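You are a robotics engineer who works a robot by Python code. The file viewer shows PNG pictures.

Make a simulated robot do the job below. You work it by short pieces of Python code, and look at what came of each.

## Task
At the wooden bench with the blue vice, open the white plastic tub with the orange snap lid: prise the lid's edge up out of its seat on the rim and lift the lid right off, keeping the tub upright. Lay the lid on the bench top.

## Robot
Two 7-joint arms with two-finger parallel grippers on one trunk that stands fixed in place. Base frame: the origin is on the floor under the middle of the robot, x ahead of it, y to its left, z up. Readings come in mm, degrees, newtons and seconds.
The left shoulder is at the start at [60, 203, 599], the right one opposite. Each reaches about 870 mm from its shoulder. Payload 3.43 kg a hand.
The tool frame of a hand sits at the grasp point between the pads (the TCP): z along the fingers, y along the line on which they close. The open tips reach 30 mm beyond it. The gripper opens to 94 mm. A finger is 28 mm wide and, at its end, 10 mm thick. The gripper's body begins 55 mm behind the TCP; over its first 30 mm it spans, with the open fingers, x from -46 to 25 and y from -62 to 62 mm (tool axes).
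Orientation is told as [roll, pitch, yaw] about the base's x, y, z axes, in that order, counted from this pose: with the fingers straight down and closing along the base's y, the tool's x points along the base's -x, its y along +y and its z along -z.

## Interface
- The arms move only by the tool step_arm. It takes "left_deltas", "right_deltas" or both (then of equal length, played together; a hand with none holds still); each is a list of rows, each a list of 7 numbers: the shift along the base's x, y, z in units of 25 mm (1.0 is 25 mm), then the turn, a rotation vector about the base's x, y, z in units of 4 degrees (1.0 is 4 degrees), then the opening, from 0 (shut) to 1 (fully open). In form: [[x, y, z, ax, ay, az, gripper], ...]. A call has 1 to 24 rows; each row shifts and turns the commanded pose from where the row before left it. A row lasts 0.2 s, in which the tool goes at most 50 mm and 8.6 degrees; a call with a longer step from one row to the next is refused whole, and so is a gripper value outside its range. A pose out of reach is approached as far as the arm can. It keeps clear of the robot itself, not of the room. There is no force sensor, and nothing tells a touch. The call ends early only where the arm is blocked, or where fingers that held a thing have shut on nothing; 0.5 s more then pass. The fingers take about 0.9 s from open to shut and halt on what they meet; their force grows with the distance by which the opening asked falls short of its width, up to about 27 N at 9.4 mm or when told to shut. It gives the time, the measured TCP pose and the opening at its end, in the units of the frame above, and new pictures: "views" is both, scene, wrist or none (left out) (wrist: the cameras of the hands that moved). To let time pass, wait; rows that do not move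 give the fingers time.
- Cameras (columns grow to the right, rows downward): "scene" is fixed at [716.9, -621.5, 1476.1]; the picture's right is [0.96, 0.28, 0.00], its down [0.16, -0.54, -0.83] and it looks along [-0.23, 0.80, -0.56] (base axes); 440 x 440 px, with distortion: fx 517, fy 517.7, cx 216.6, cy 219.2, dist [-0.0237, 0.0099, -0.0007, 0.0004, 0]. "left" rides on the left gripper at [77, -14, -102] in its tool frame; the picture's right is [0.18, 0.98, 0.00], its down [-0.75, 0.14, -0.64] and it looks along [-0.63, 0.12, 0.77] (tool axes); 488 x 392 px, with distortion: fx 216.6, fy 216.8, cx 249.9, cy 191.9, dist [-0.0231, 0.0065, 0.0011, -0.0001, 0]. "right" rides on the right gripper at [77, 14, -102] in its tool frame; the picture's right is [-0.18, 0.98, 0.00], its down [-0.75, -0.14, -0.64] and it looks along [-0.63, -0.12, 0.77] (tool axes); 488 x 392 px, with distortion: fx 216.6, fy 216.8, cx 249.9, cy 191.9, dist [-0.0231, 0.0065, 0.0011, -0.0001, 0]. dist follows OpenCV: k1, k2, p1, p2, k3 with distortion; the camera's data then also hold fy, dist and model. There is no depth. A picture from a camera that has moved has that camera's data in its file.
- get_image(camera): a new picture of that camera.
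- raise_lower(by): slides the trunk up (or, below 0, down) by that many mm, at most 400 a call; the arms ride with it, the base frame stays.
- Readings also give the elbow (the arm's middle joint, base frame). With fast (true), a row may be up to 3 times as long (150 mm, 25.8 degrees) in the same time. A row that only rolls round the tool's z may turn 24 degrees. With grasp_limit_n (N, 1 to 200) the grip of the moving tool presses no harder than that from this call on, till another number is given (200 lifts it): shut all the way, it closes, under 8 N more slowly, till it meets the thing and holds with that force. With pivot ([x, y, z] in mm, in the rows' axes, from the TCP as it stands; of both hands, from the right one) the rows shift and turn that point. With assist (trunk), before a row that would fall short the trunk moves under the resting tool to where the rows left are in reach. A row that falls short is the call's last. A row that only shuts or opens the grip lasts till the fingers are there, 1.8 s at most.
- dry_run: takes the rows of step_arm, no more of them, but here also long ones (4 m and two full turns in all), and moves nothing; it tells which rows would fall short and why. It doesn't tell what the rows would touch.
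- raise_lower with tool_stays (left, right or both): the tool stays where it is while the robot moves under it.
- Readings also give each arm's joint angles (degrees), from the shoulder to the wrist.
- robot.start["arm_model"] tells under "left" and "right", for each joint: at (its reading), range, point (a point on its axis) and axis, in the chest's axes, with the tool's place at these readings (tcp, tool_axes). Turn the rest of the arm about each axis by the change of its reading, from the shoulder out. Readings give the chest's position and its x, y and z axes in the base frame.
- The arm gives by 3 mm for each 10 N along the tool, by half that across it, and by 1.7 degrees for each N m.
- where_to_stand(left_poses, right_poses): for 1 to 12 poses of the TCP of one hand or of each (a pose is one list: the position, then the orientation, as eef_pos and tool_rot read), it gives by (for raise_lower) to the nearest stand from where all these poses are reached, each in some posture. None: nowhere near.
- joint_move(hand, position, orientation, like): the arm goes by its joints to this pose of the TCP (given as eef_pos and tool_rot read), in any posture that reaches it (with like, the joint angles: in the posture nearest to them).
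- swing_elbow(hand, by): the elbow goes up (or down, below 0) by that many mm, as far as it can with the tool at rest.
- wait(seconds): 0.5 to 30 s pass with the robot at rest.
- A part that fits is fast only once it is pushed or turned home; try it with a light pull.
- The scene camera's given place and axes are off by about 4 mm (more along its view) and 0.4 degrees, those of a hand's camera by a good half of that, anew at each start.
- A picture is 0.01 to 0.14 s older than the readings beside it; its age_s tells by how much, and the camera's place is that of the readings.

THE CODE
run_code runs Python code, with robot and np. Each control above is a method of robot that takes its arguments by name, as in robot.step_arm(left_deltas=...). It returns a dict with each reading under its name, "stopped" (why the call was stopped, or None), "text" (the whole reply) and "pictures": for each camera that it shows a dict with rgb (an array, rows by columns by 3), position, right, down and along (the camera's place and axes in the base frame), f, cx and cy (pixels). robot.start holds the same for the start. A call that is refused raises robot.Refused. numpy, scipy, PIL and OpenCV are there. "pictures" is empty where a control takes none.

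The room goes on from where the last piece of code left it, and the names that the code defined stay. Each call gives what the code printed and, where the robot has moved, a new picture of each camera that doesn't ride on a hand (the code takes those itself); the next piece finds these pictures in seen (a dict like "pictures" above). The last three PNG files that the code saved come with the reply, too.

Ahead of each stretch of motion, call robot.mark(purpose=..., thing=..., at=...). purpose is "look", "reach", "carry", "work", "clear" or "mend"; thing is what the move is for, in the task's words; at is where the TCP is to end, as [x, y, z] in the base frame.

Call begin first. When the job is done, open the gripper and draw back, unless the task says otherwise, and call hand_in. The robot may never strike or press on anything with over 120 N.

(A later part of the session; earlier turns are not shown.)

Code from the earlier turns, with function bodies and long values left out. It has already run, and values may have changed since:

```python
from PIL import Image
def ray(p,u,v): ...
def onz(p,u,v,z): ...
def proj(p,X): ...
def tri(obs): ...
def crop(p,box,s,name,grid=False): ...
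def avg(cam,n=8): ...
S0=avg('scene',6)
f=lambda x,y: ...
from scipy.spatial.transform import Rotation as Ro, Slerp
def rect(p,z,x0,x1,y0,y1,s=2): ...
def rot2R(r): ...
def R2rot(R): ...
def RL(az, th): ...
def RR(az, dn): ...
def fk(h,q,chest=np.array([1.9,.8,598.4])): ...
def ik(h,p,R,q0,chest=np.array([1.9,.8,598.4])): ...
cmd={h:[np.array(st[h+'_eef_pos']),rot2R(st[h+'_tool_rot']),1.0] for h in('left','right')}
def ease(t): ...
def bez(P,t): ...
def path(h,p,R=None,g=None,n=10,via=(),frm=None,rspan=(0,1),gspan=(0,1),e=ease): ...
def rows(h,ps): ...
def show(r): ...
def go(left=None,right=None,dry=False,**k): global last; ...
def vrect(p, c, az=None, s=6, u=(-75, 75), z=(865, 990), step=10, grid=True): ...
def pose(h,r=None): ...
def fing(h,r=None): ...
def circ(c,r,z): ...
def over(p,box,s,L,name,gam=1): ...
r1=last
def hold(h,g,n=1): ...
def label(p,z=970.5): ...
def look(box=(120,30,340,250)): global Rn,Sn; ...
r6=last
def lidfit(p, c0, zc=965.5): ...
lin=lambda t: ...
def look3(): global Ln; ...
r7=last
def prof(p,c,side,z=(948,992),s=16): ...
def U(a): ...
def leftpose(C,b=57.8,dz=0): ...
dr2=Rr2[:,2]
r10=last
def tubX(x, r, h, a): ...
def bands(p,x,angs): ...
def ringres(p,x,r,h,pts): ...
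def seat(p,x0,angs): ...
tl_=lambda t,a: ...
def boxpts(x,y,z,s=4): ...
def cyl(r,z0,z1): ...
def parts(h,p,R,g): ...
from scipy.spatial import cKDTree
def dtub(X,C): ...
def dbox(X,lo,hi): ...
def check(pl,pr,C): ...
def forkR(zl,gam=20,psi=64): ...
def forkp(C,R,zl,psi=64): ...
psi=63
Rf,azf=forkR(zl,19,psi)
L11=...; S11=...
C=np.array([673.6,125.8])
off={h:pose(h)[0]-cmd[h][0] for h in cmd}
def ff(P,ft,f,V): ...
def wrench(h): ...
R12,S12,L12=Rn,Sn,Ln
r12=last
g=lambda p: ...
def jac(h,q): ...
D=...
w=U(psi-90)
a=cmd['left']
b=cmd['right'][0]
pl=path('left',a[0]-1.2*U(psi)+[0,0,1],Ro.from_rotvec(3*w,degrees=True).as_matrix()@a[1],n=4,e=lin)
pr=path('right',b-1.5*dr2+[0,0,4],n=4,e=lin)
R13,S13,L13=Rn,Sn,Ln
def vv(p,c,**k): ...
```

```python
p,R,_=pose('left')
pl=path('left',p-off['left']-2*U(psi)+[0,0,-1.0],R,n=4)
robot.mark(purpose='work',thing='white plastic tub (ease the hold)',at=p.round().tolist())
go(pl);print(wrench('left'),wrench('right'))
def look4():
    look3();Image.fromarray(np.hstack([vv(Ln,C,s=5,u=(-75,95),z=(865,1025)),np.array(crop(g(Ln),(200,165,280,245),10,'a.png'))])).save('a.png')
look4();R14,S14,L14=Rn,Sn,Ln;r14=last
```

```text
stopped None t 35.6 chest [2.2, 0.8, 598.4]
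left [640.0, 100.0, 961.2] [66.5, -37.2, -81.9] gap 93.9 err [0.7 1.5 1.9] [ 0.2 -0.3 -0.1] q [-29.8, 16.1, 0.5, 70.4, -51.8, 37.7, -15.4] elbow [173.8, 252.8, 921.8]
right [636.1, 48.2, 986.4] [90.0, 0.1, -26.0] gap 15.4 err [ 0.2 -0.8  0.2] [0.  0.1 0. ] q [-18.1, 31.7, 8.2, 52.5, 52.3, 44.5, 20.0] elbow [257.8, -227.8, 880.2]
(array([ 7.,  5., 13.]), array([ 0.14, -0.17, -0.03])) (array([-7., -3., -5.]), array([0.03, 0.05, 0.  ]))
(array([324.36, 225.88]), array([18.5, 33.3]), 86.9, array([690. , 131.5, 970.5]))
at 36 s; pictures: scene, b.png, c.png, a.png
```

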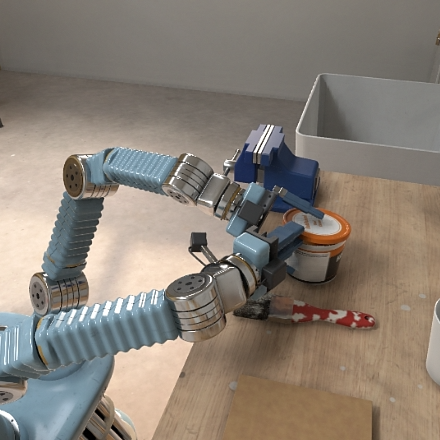

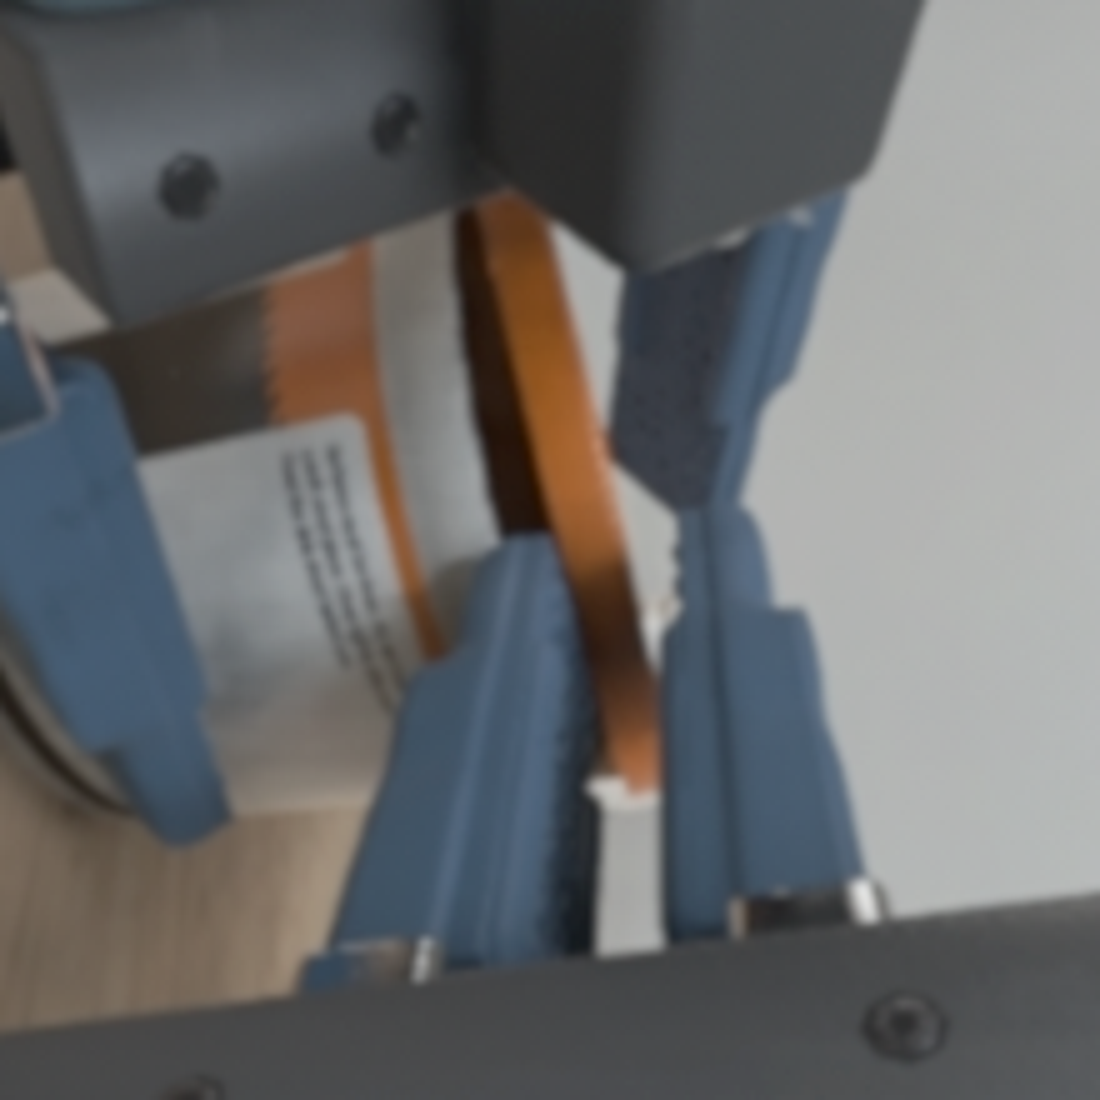

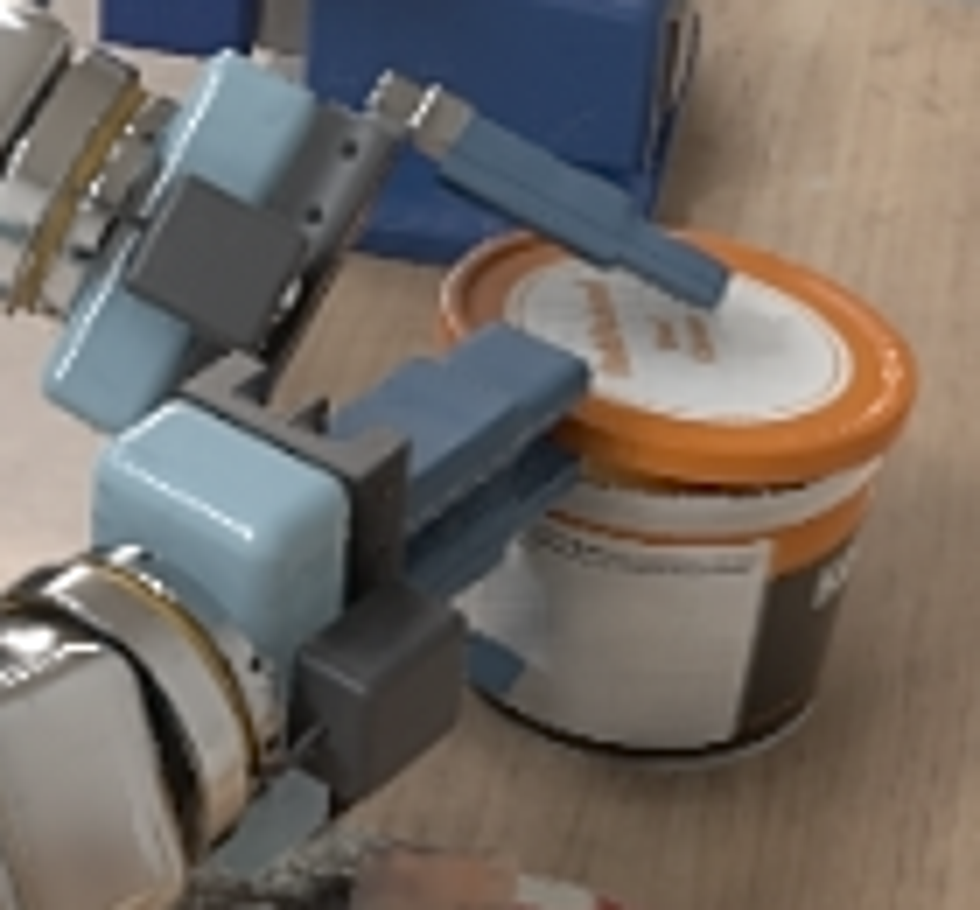

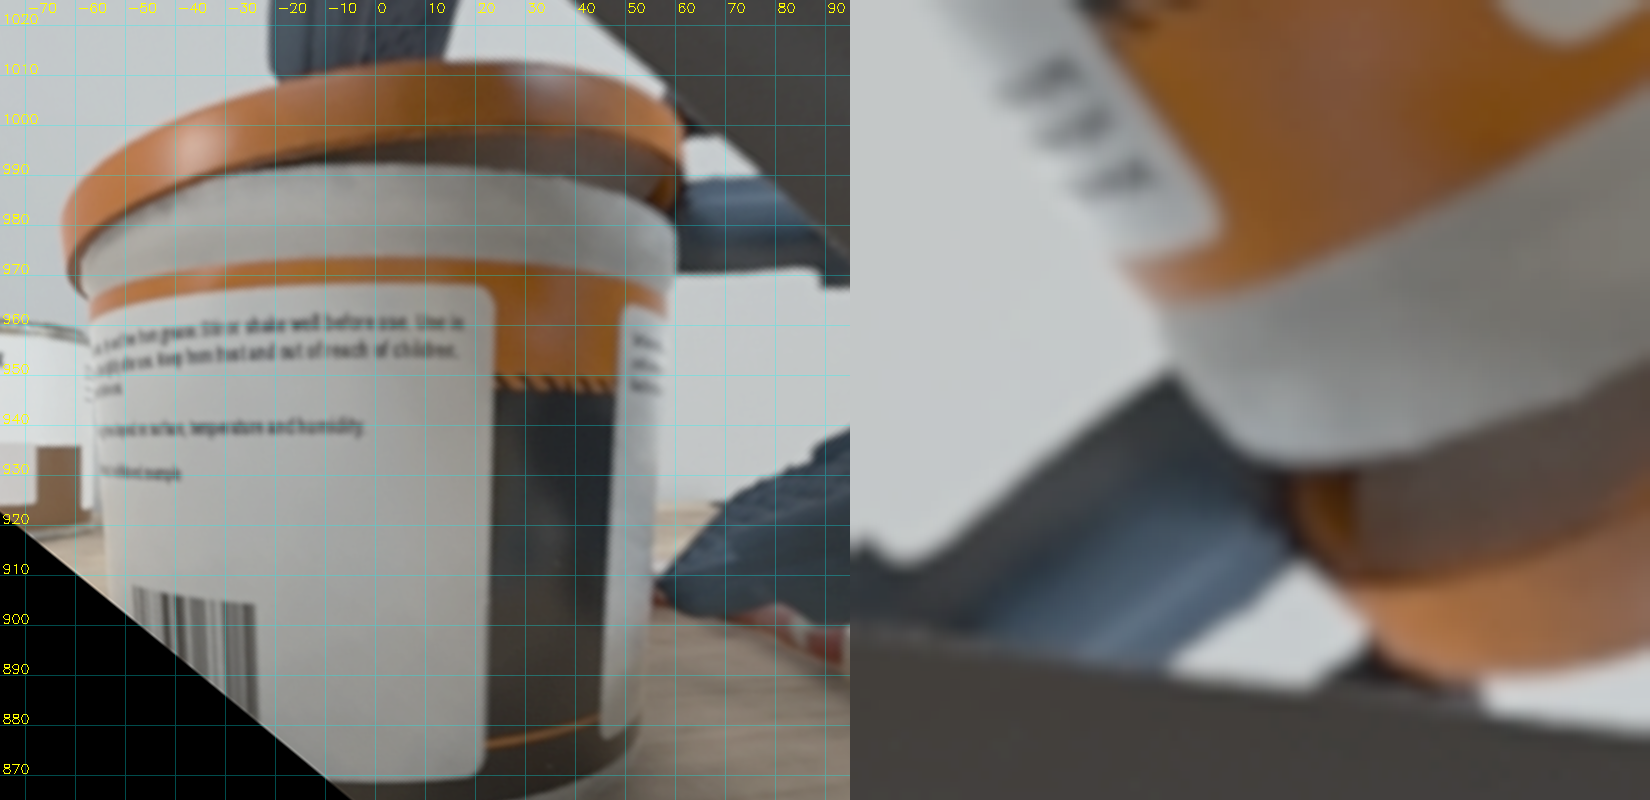

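```python
off['right']=np.array([.6,-.2,.5])
p,R,_=pose('right');E=np.r_[(p+27*dr2)[:2],985.3]
Rr3=RR(64,10)
p1=E-RR(64,3)@[0,-7.5,27]-off['right'];p2=E-Rr3@[0,-7.5,11]-off['right']
pr=path('right',p1,RR(64,3),n=3,e=lin);pr+=path('right',p2,Rr3,n=5,frm=pr[-1])
pl=path('left',cmd['left'][0]+[0,0,2.2],n=3,e=lin);pl+=[pl[-1]]*5
check(pl[-1:],pr[-1:],C);go(pl,pr,dry=True)
robot.mark(purpose='reach',thing='orange snap lid',at=p2.round().tolist())
go(pl,pr);print(wrench('left'),wrench('right'))
look4();R15,S15,L15=Rn,Sn,Ln;r15=last
```

```text
[639.  98. 962.] tub {'f+': 5, 'f-': 3, 'body': 26, 'cam': 70} hands 18 bench 19 vice 89 brush 25
every row is in reach
stopped None t 37.6 chest [2.1, 0.9, 598.4]
left [639.5, 100.3, 964.2] [66.8, -37.2, -81.9] gap 93.9 err [0.2 1.8 2.7] [ 0.3 -0.5  0.1] q [-29.8, 16.2, 0.5, 70.0, -51.9, 38.0, -15.5] elbow [173.8, 252.8, 921.8]
right [642.0, 61.7, 995.2] [79.7, -0.1, -25.9] gap 15.4 err [-1.2 -2.4  1.1] [-0.3  0.   0.1] q [-25.4, 44.3, -2.2, 22.2, 37.8, 62.4, 42.3] elbow [300.5, -172.0, 843.7]
(array([ 6.,  7., 18.]), array([ 0.16, -0.31,  0.07])) (array([-8., -6.,  2.]), array([-0.18,  0.02,  0.06]))
(array([328.52, 224.38]), array([17.3, 23.2]), 88.5, array([696.4, 138.1, 970.5]))
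at 38 s; pictures: scene, b.png, c.png, a.png
```

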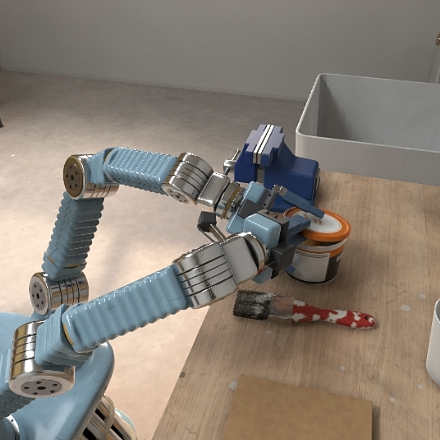

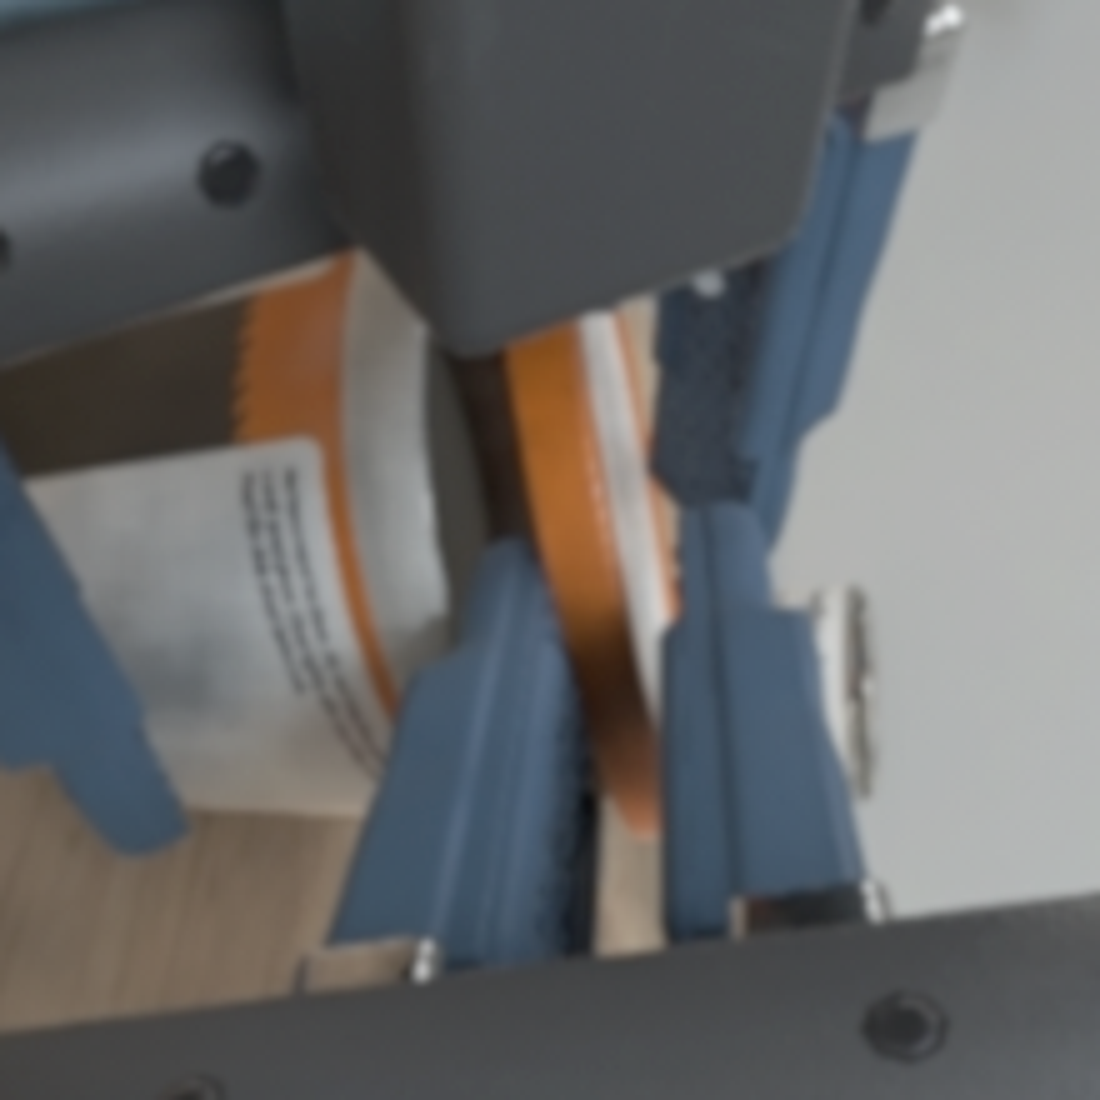

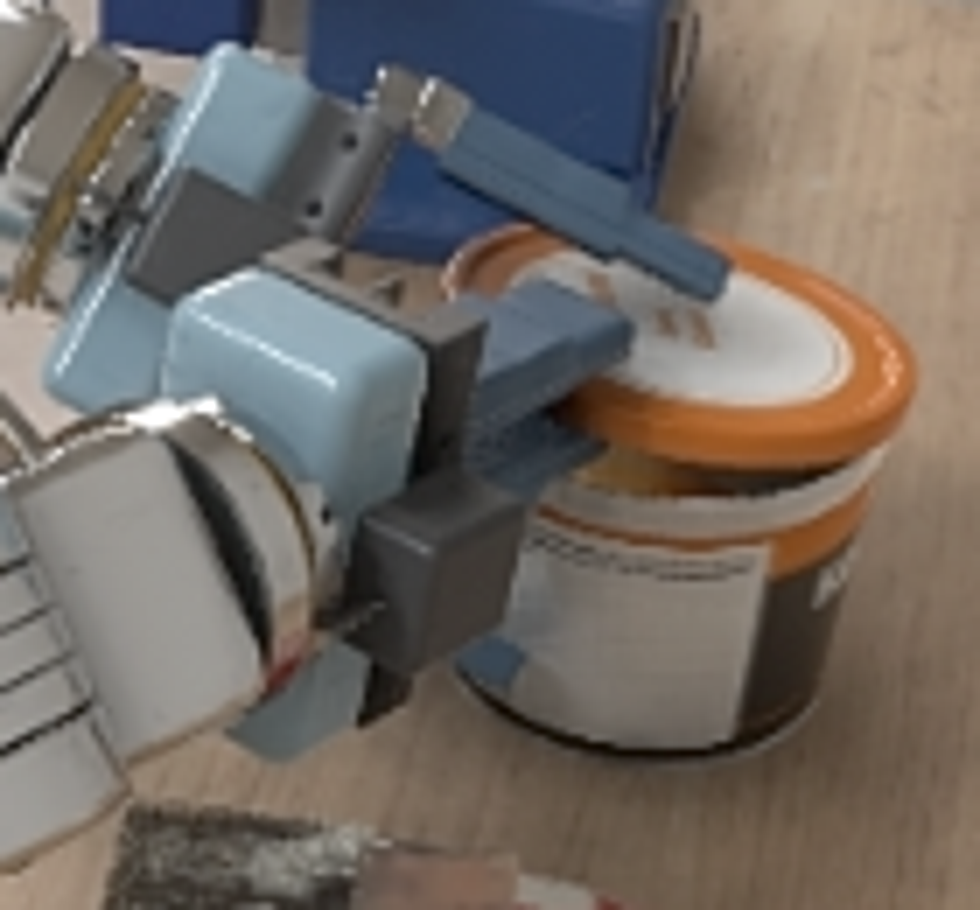

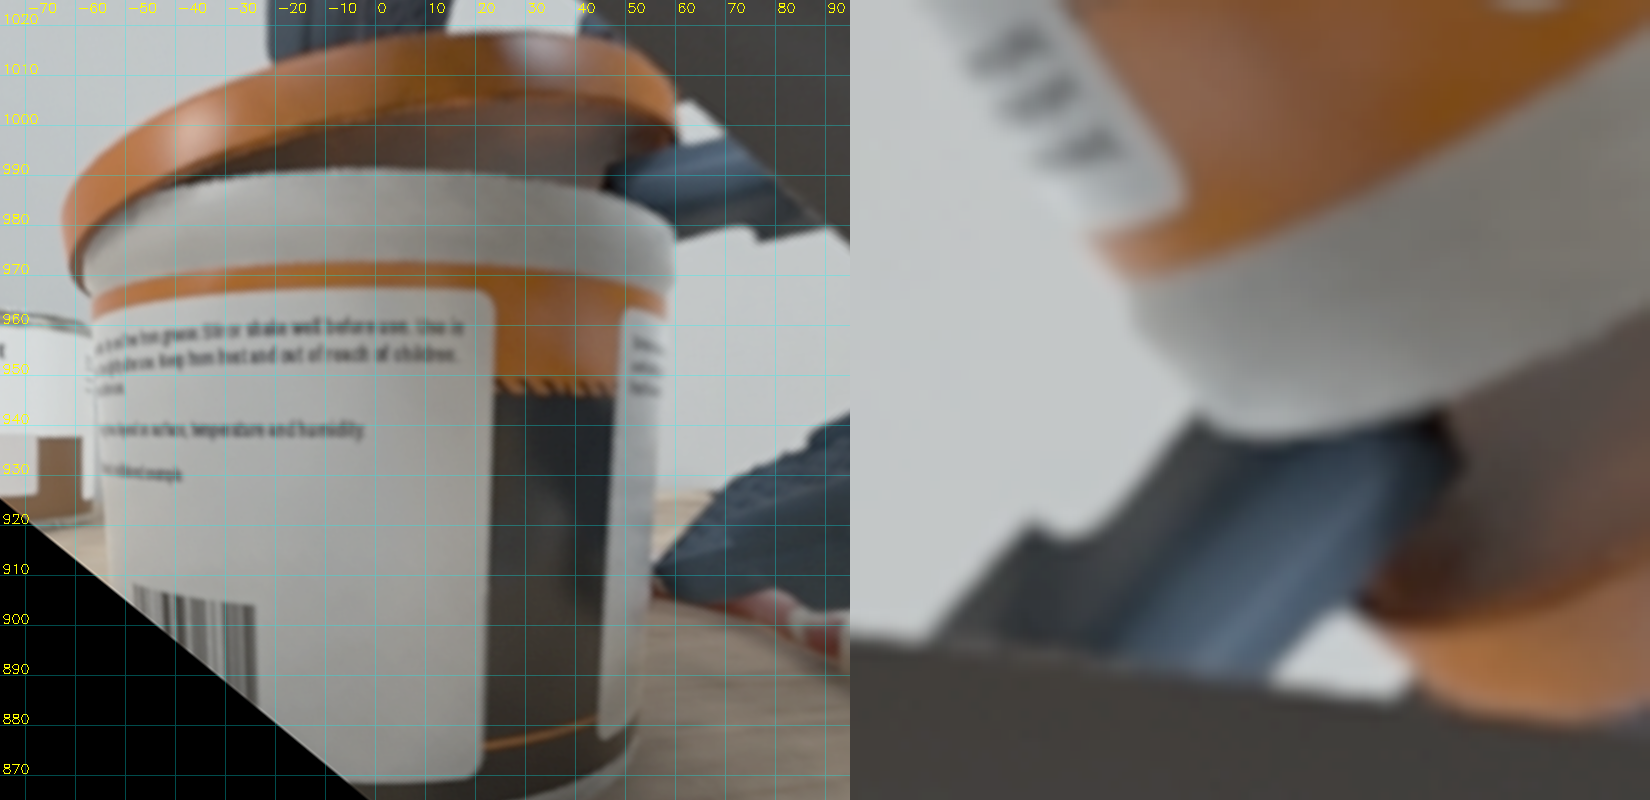

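```python
robot.mark(purpose='reach',thing='orange snap lid',at=cmd['right'][0].round().tolist())
go(right=hold('right',0))
gp=last['right_finger_gap']
a=cmd['left'][0];tL=a-125*U(azf)+[0,45,40]
pl=path('left',tL,n=11,via=[a+[0,0,12]-4*U(psi)-6*U(azf),a-85*U(azf)+[0,0,14]])
check(pl,[cmd['right']]*11,C)
if 5<gp<13:
    robot.mark(purpose='clear',thing='white plastic tub',at=tL.round().tolist())
    b=cmd['right'][0];tR=b+[0,0,12]-6*dr2
    pr=hold('right',0,7)+path('right',tR,RR(62,4),n=6,via=[b+[0,0,8]])
    pl+=[pl[-1]]*2
    go(pl,pr,dry=True)
    go(pl,pr)
    look();R16,S16=Rn,Sn;L16=avg('left',6);crop(L16,(0,0,488,300),3,'a.png');r16=last
```

```text
stopped None t 38.1 chest [2.1, 0.8, 598.4]
left [641.0, 100.6, 964.3] [66.9, -37.4, -82.0] gap 94.0 err [1.7 2.1 2.8] [ 0.1 -0.6  0.1] q [-29.8, 16.2, 0.5, 69.9, -51.8, 37.9, -15.6] elbow [173.8, 252.8, 921.8]
right [642.3, 61.7, 994.9] [79.6, -0.3, -25.7] gap 8.7 err [-0.9 -2.4  0.8] [-0.5 -0.1  0.3] q [-25.3, 44.6, -2.2, 21.7, 37.8, 62.6, 42.1] elbow [304.9, -172.9, 845.0]
[637.  98. 963.] tub {'f+': 7, 'f-': 4, 'body': 29, 'cam': 71} hands 21 bench 21 vice 89 brush 26
[633.  98. 966.] tub {'f+': 9, 'f-': 6, 'body': 34, 'cam': 76} hands 21 bench 24 vice 89 brush 28
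[625.  99. 969.] tub {'f+': 12, 'f-': 10, 'body': 42, 'cam': 84} hands 21 bench 27 vice 88 brush 31
[613. 102. 971.] tub {'f+': 15, 'f-': 16, 'body': 55, 'cam': 96} hands 21 bench 30 vice 85 brush 34
[598. 106. 975.] tub {'f+': 18, 'f-': 25, 'body': 70, 'cam': 112} hands 24 bench 33 vice 81 brush 39
[581. 112. 978.] tub {'f+': 22, 'f-': 37, 'body': 88, 'cam': 130} hands 35 bench 37 vice 75 brush 46
[563. 120. 982.] tub {'f+': 31, 'f-': 51, 'body': 107, 'cam': 149} hands 42 bench 41 vice 69 brush 55
[547. 130. 987.] tub {'f+': 48, 'f-': 62, 'body': 125, 'cam': 167} hands 54 bench 46 vice 62 brush 66
[533. 140. 992.] tub {'f+': 64, 'f-': 72, 'body': 140, 'cam': 184} hands 69 bench 51 vice 53 brush 80
[522. 150. 997.] tub {'f+': 78, 'f-': 80, 'body': 153, 'cam': 198} hands 82 bench 56 vice 47 brush 93
[ 515.  158. 1002.] tub {'f+': 89, 'f-': 86, 'body': 162, 'cam': 208} hands 88 bench 60 vice 44 brush 104
every row is in reach
stopped None t 41.1 chest [2.1, 1.1, 598.4]
left [517.4, 159.7, 1001.9] [66.1, -37.5, -81.5] gap 93.5 err [2.2 1.5 0.4] [-0.1 -0.   0.1] q [-32.6, -4.1, 1.9, 84.4, -49.2, 45.4, -18.6] elbow [67.5, 313.2, 925.3]
right [637.7, 58.8, 1007.1] [86.1, 0.1, -27.9] gap 8.7 err [-2.8  0.1  1. ] [0.1 0.  0.1] q [-24.0, 36.4, 1.8, 38.6, 42.7, 49.9, 34.1] elbow [274.3, -199.5, 869.9]
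(array([319.01, 211.57]), array([20.5, 48.5]), 105.4, array([675.7, 174.2, 970.5]))
at 41 s; pictures: scene, b.png, c.png, a.png
```

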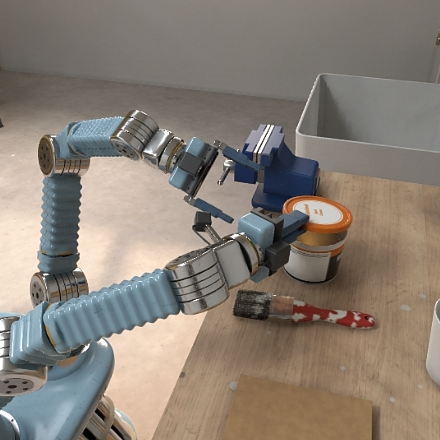

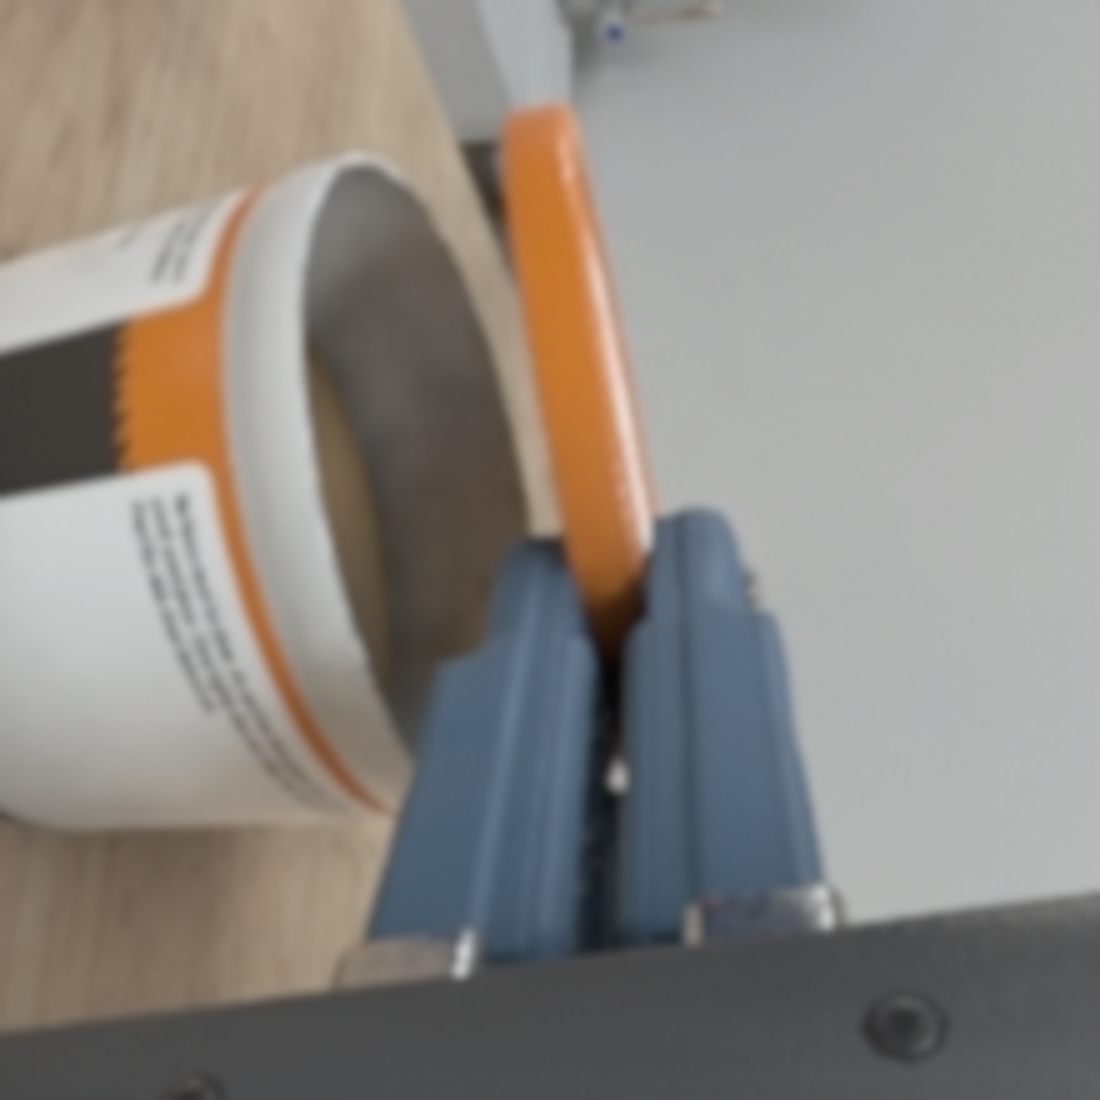

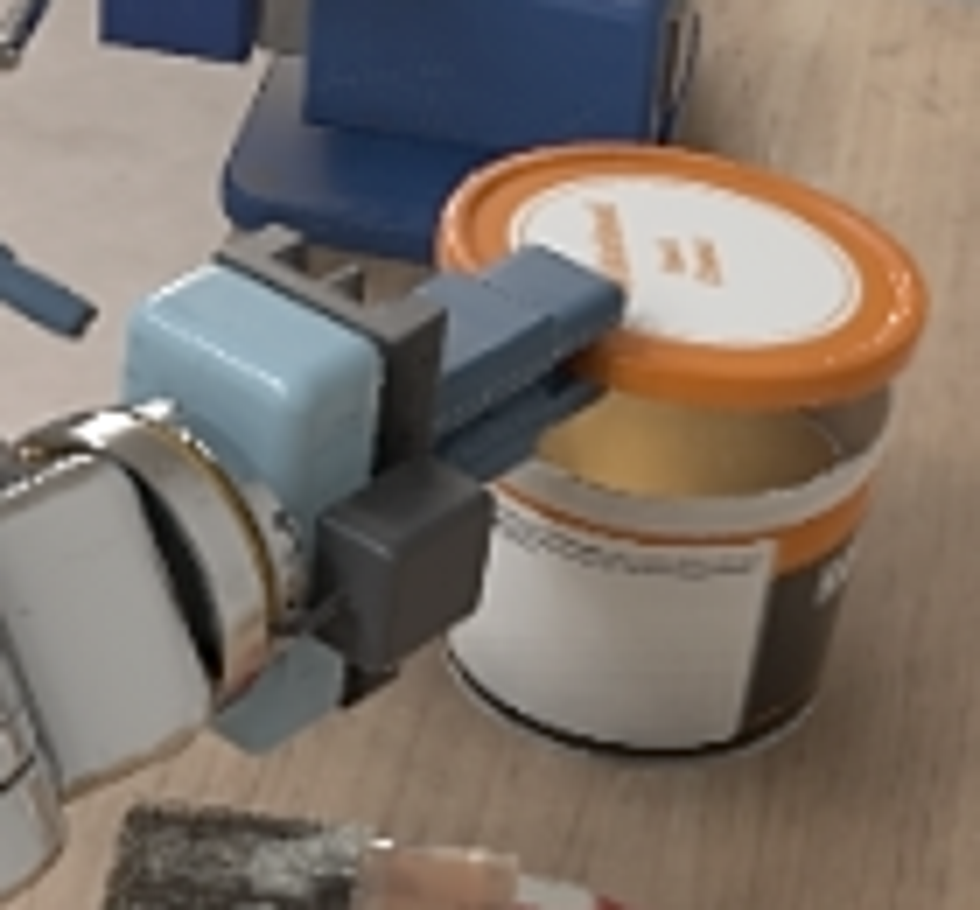

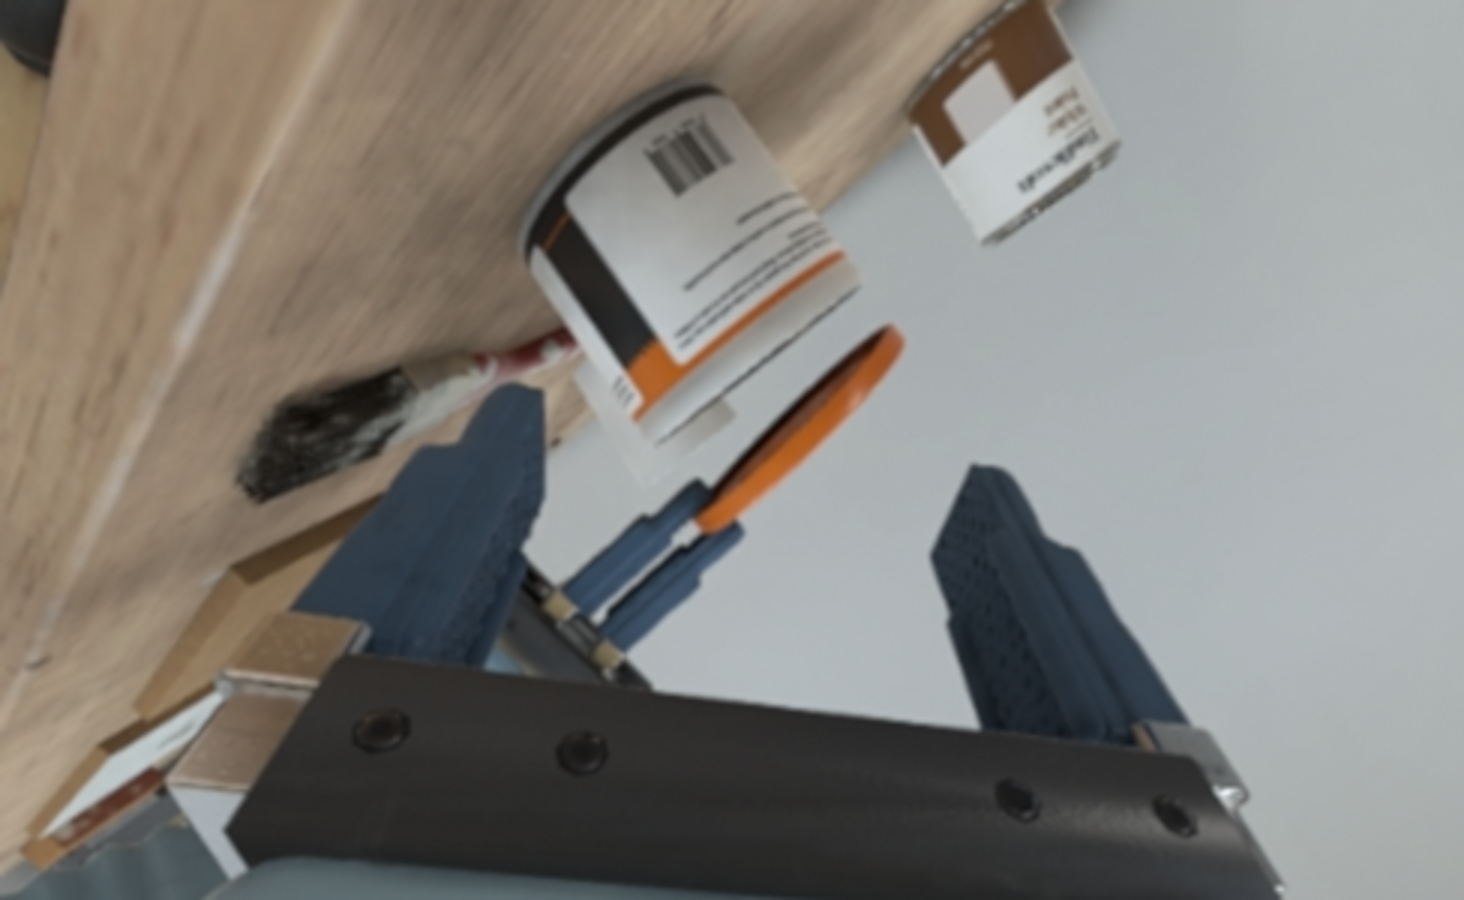

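```python
def corr(p,h,r):
    # mount corrections found from the fingertips
    R=pose(h,r)[1];R1_=pose(h,r1)[1];d={'left':[0,-1.5,-2.5],'right':[-.5,1.6,1.7]}[h]
    d=np.array(d) if h=='left' else np.array([.5,-1.6,1.7]);q=dict(p);q['position']=p['position']+R@R1_.T@d;return q
Sc=lambda p:dict(p,position=p['position']+[-1.2,0,0])
def lidm(r,x):
    p,R,_=pose('right',r);Q=R@Ro.from_euler('xz',x[2:4],degrees=True).as_matrix();E=p+R@[x[0],0,x[1]];a=np.linspace(0,6.283,80)
    return [E+np.stack([rr*np.cos(a),np.full(80,y),57.8+rr*np.sin(a)],1)@Q.T for y,rr in((-4.6,57.8),(3.5,57.5))]
x=[0,16,3,0]
over(corr(L16,'left',r16),(190,80,330,210),7,lidm(r16,x),'a.png');over(corr(R16,'right',r16),(170,30,300,190),6,lidm(r16,x),'b.png');over(Sc(S16),(270,185,365,250),10,lidm(r16,x),'c.png')
Lc=corr(L16,'left',r16)
print('board top corner',tri([(Sc(S0),200+165/4-.5,100+1100/4-.5),(Lc,248/3,585/3)]),'bottom',onz(Lc,232/3,567/3,882),onz(Lc,380/3,496/3,882))
print('brush',tri([(Sc(S0),200+372/4,100+800/4),(Lc,480/3,368/3)]))
for q in [(372,888),(480,880),(560,898),(630,912),(700,895)]:print(onz(Sc(S0),200+q[0]/4-.5,100+q[1]/4-.5,888).round())
```

```text
board top corner (array([ 614.23421327, -153.96858924,  893.17834324]), [0.11579644880237279, 0.11579644880228258]) bottom [ 612.68141187 -150.07484994  882.        ] [ 716.82071317 -152.23384866  882.        ]
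brush (array([661.04801235,  21.76628576, 891.70373327]), [2.5404177647633, 2.5404177647632746])
[667. -26. 888.]
[707. -10. 888.]
[738. -11. 888.]
[765. -11. 888.]
[791.   6. 888.]
at 41 s; pictures: a.png, b.png, c.png
```

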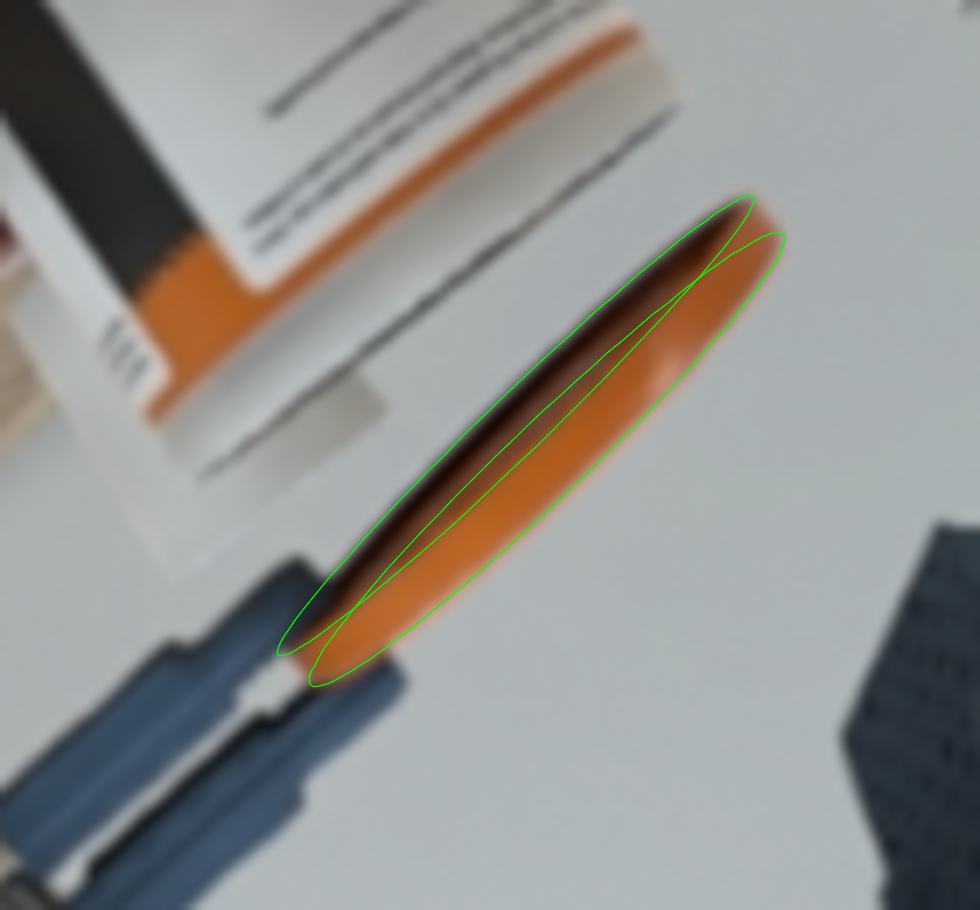

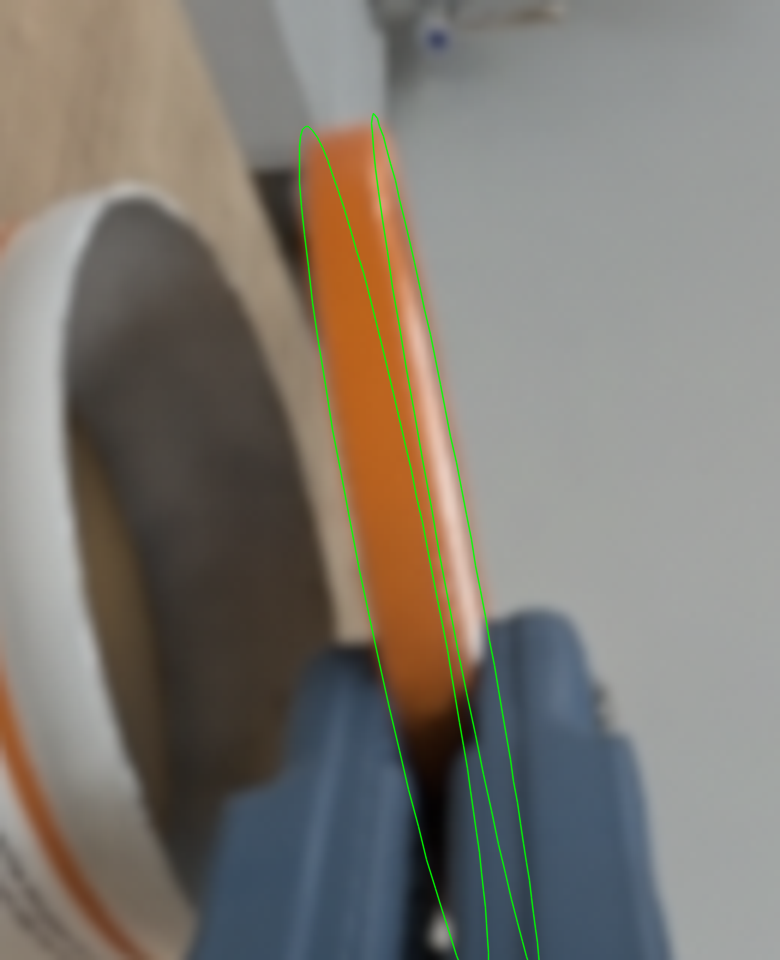

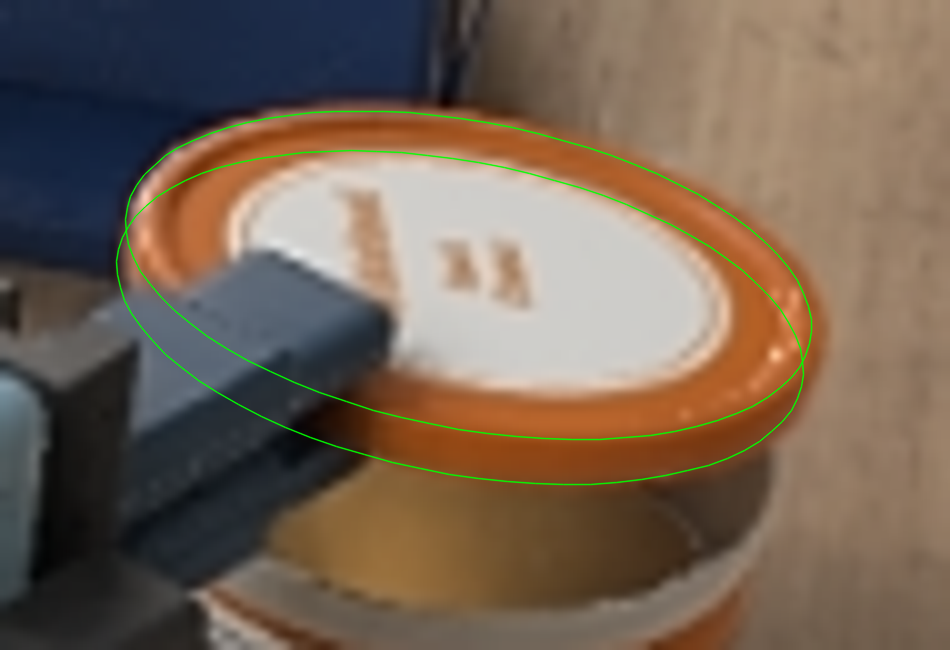

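```python
azP=10;x=[-1,16.5,2.8,0]
farT=np.array([x[0],0,x[1]])+Ro.from_euler('x',x[2],degrees=True).apply([0,-4.6,115.6])
FAR=np.array([750,-81.5,882])+57.8*U(azP)
Rp=RR(azP,21);pp=FAR+[0,0,5]-Rp@farT;print(pp)
b=cmd['right'][0]
pr=path('right',pp,Rp,n=16,via=[b+[-8,-75,16],pp+[-6,0,75]],rspan=(.05,.95))
def lidpts(p,R):
    Q=R@Ro.from_euler('x',x[2]+2,degrees=True).as_matrix();a=np.linspace(0,6.283,80)
    return p+R@[x[0],0,x[1]]+np.stack([57.8*np.cos(a),np.full(80,-4.6),57.8+57.8*np.sin(a)],1)@Q.T
XL=cKDTree(np.concatenate(list(parts('left',*cmd['left']).values())));m=[]
for p,R,_ in pr:
    X=np.concatenate(list(parts('right',p,R,.1).values()));Y=lidpts(p,R)
    m.append([round(v) for v in (dtub(Y,C),dtub(X,C),XL.query(X)[0].min(),dbox(np.r_[X,Y],(565,-35,880),(680,30,903)),dbox(X,(530,-900,700),(1200,500,882)),dbox(np.r_[X,Y],(612,-400,880),(797,-151,894)))])
print(np.array(m).T)
d=robot.dry_run(right_deltas=rows('right',pr))['text'];print(d)
if np.min(m)>=10 and 'every row' in d:
    robot.mark(purpose='carry',thing='orange snap lid',at=pp.round().tolist())
    go(right=pr);r17=last;R17=avg('right',6);S17=avg('scene',6);L17=avg('left',6)
    over(corr(R17,'right',r17),(40,0,360,260),4,lidm(r17,x),'b.png');over(Sc(S17),(220,250,420,420),6,lidm(r17,x)+[circ([750,-81.5],57.8,882)],'c.png')
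```

```text
[689.24382862 -91.19752565 943.7717219 ]
[[ 12  12  12  11   9   8   9  22  40  57  72  85  97 106 112 114]
 [ 18  21  26  36  47  60  73  87 100 111 122 121 111 102  95  93]
 [ 98 105 110 115 121 128 134 137 139 138 137 135 132 128 124 123]
 [ 56  58  61  64  67  69  71  72  73  71  68  62  56  50  45  40]
 [ 75  79  82  84  86  88  88  86  83  79  73  65  57  49  40  32]
 [ 83  86  90  96  98  96  92  88  81  74  66  58  48  34  24  19]]
every row is in reach
at 41 s; pictures: scene
```

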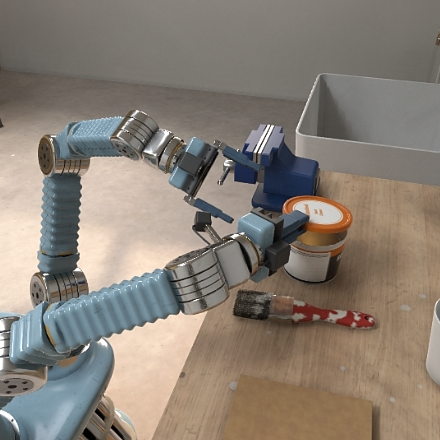

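```python
pr=path('right',pp,Rp,n=16,via=[b+[-12,-75,30],pp+[-6,0,80]],rspan=(.07,.95))
print([round(dtub(lidpts(p,R),C)) for p,R,_ in pr])
d=robot.dry_run(right_deltas=rows('right',pr))['text'];print(d)
if 'every row' in d:
    robot.mark(purpose='carry',thing='orange snap lid',at=pp.round().tolist())
    go(right=pr);r17=last;R17=avg('right',6);S17=avg('scene',6);L17=avg('left',6)
    over(corr(R17,'right',r17),(40,0,360,260),4,lidm(r17,x),'b.png');over(Sc(S17),(220,250,420,420),6,lidm(r17,x)+[circ([750,-81.5],57.8,882)],'c.png')
```

```text
[13, 16, 17, 17, 16, 15, 15, 24, 40, 56, 71, 85, 96, 106, 112, 114]
every row is in reach
stopped None t 44.8 chest [1.9, 1.1, 598.4]
left [517.3, 159.5, 1001.5] [66.1, -37.5, -81.5] gap 93.5 err [ 2.1  1.3 -0. ] [-0.1 -0.   0.1] q [-32.6, -4.1, 1.9, 84.5, -49.2, 45.3, -18.5] elbow [67.5, 313.2, 925.3]
right [689.4, -92.1, 945.5] [69.1, 0.0, -80.1] gap 8.7 err [ 0.2 -0.9  1.7] [ 0.  -0.1 -0.1] q [-49.8, 29.4, -42.7, 58.0, -0.9, 34.1, 90.6] elbow [200.2, -176.6, 913.6]
at 45 s; pictures: scene, b.png, c.png
```

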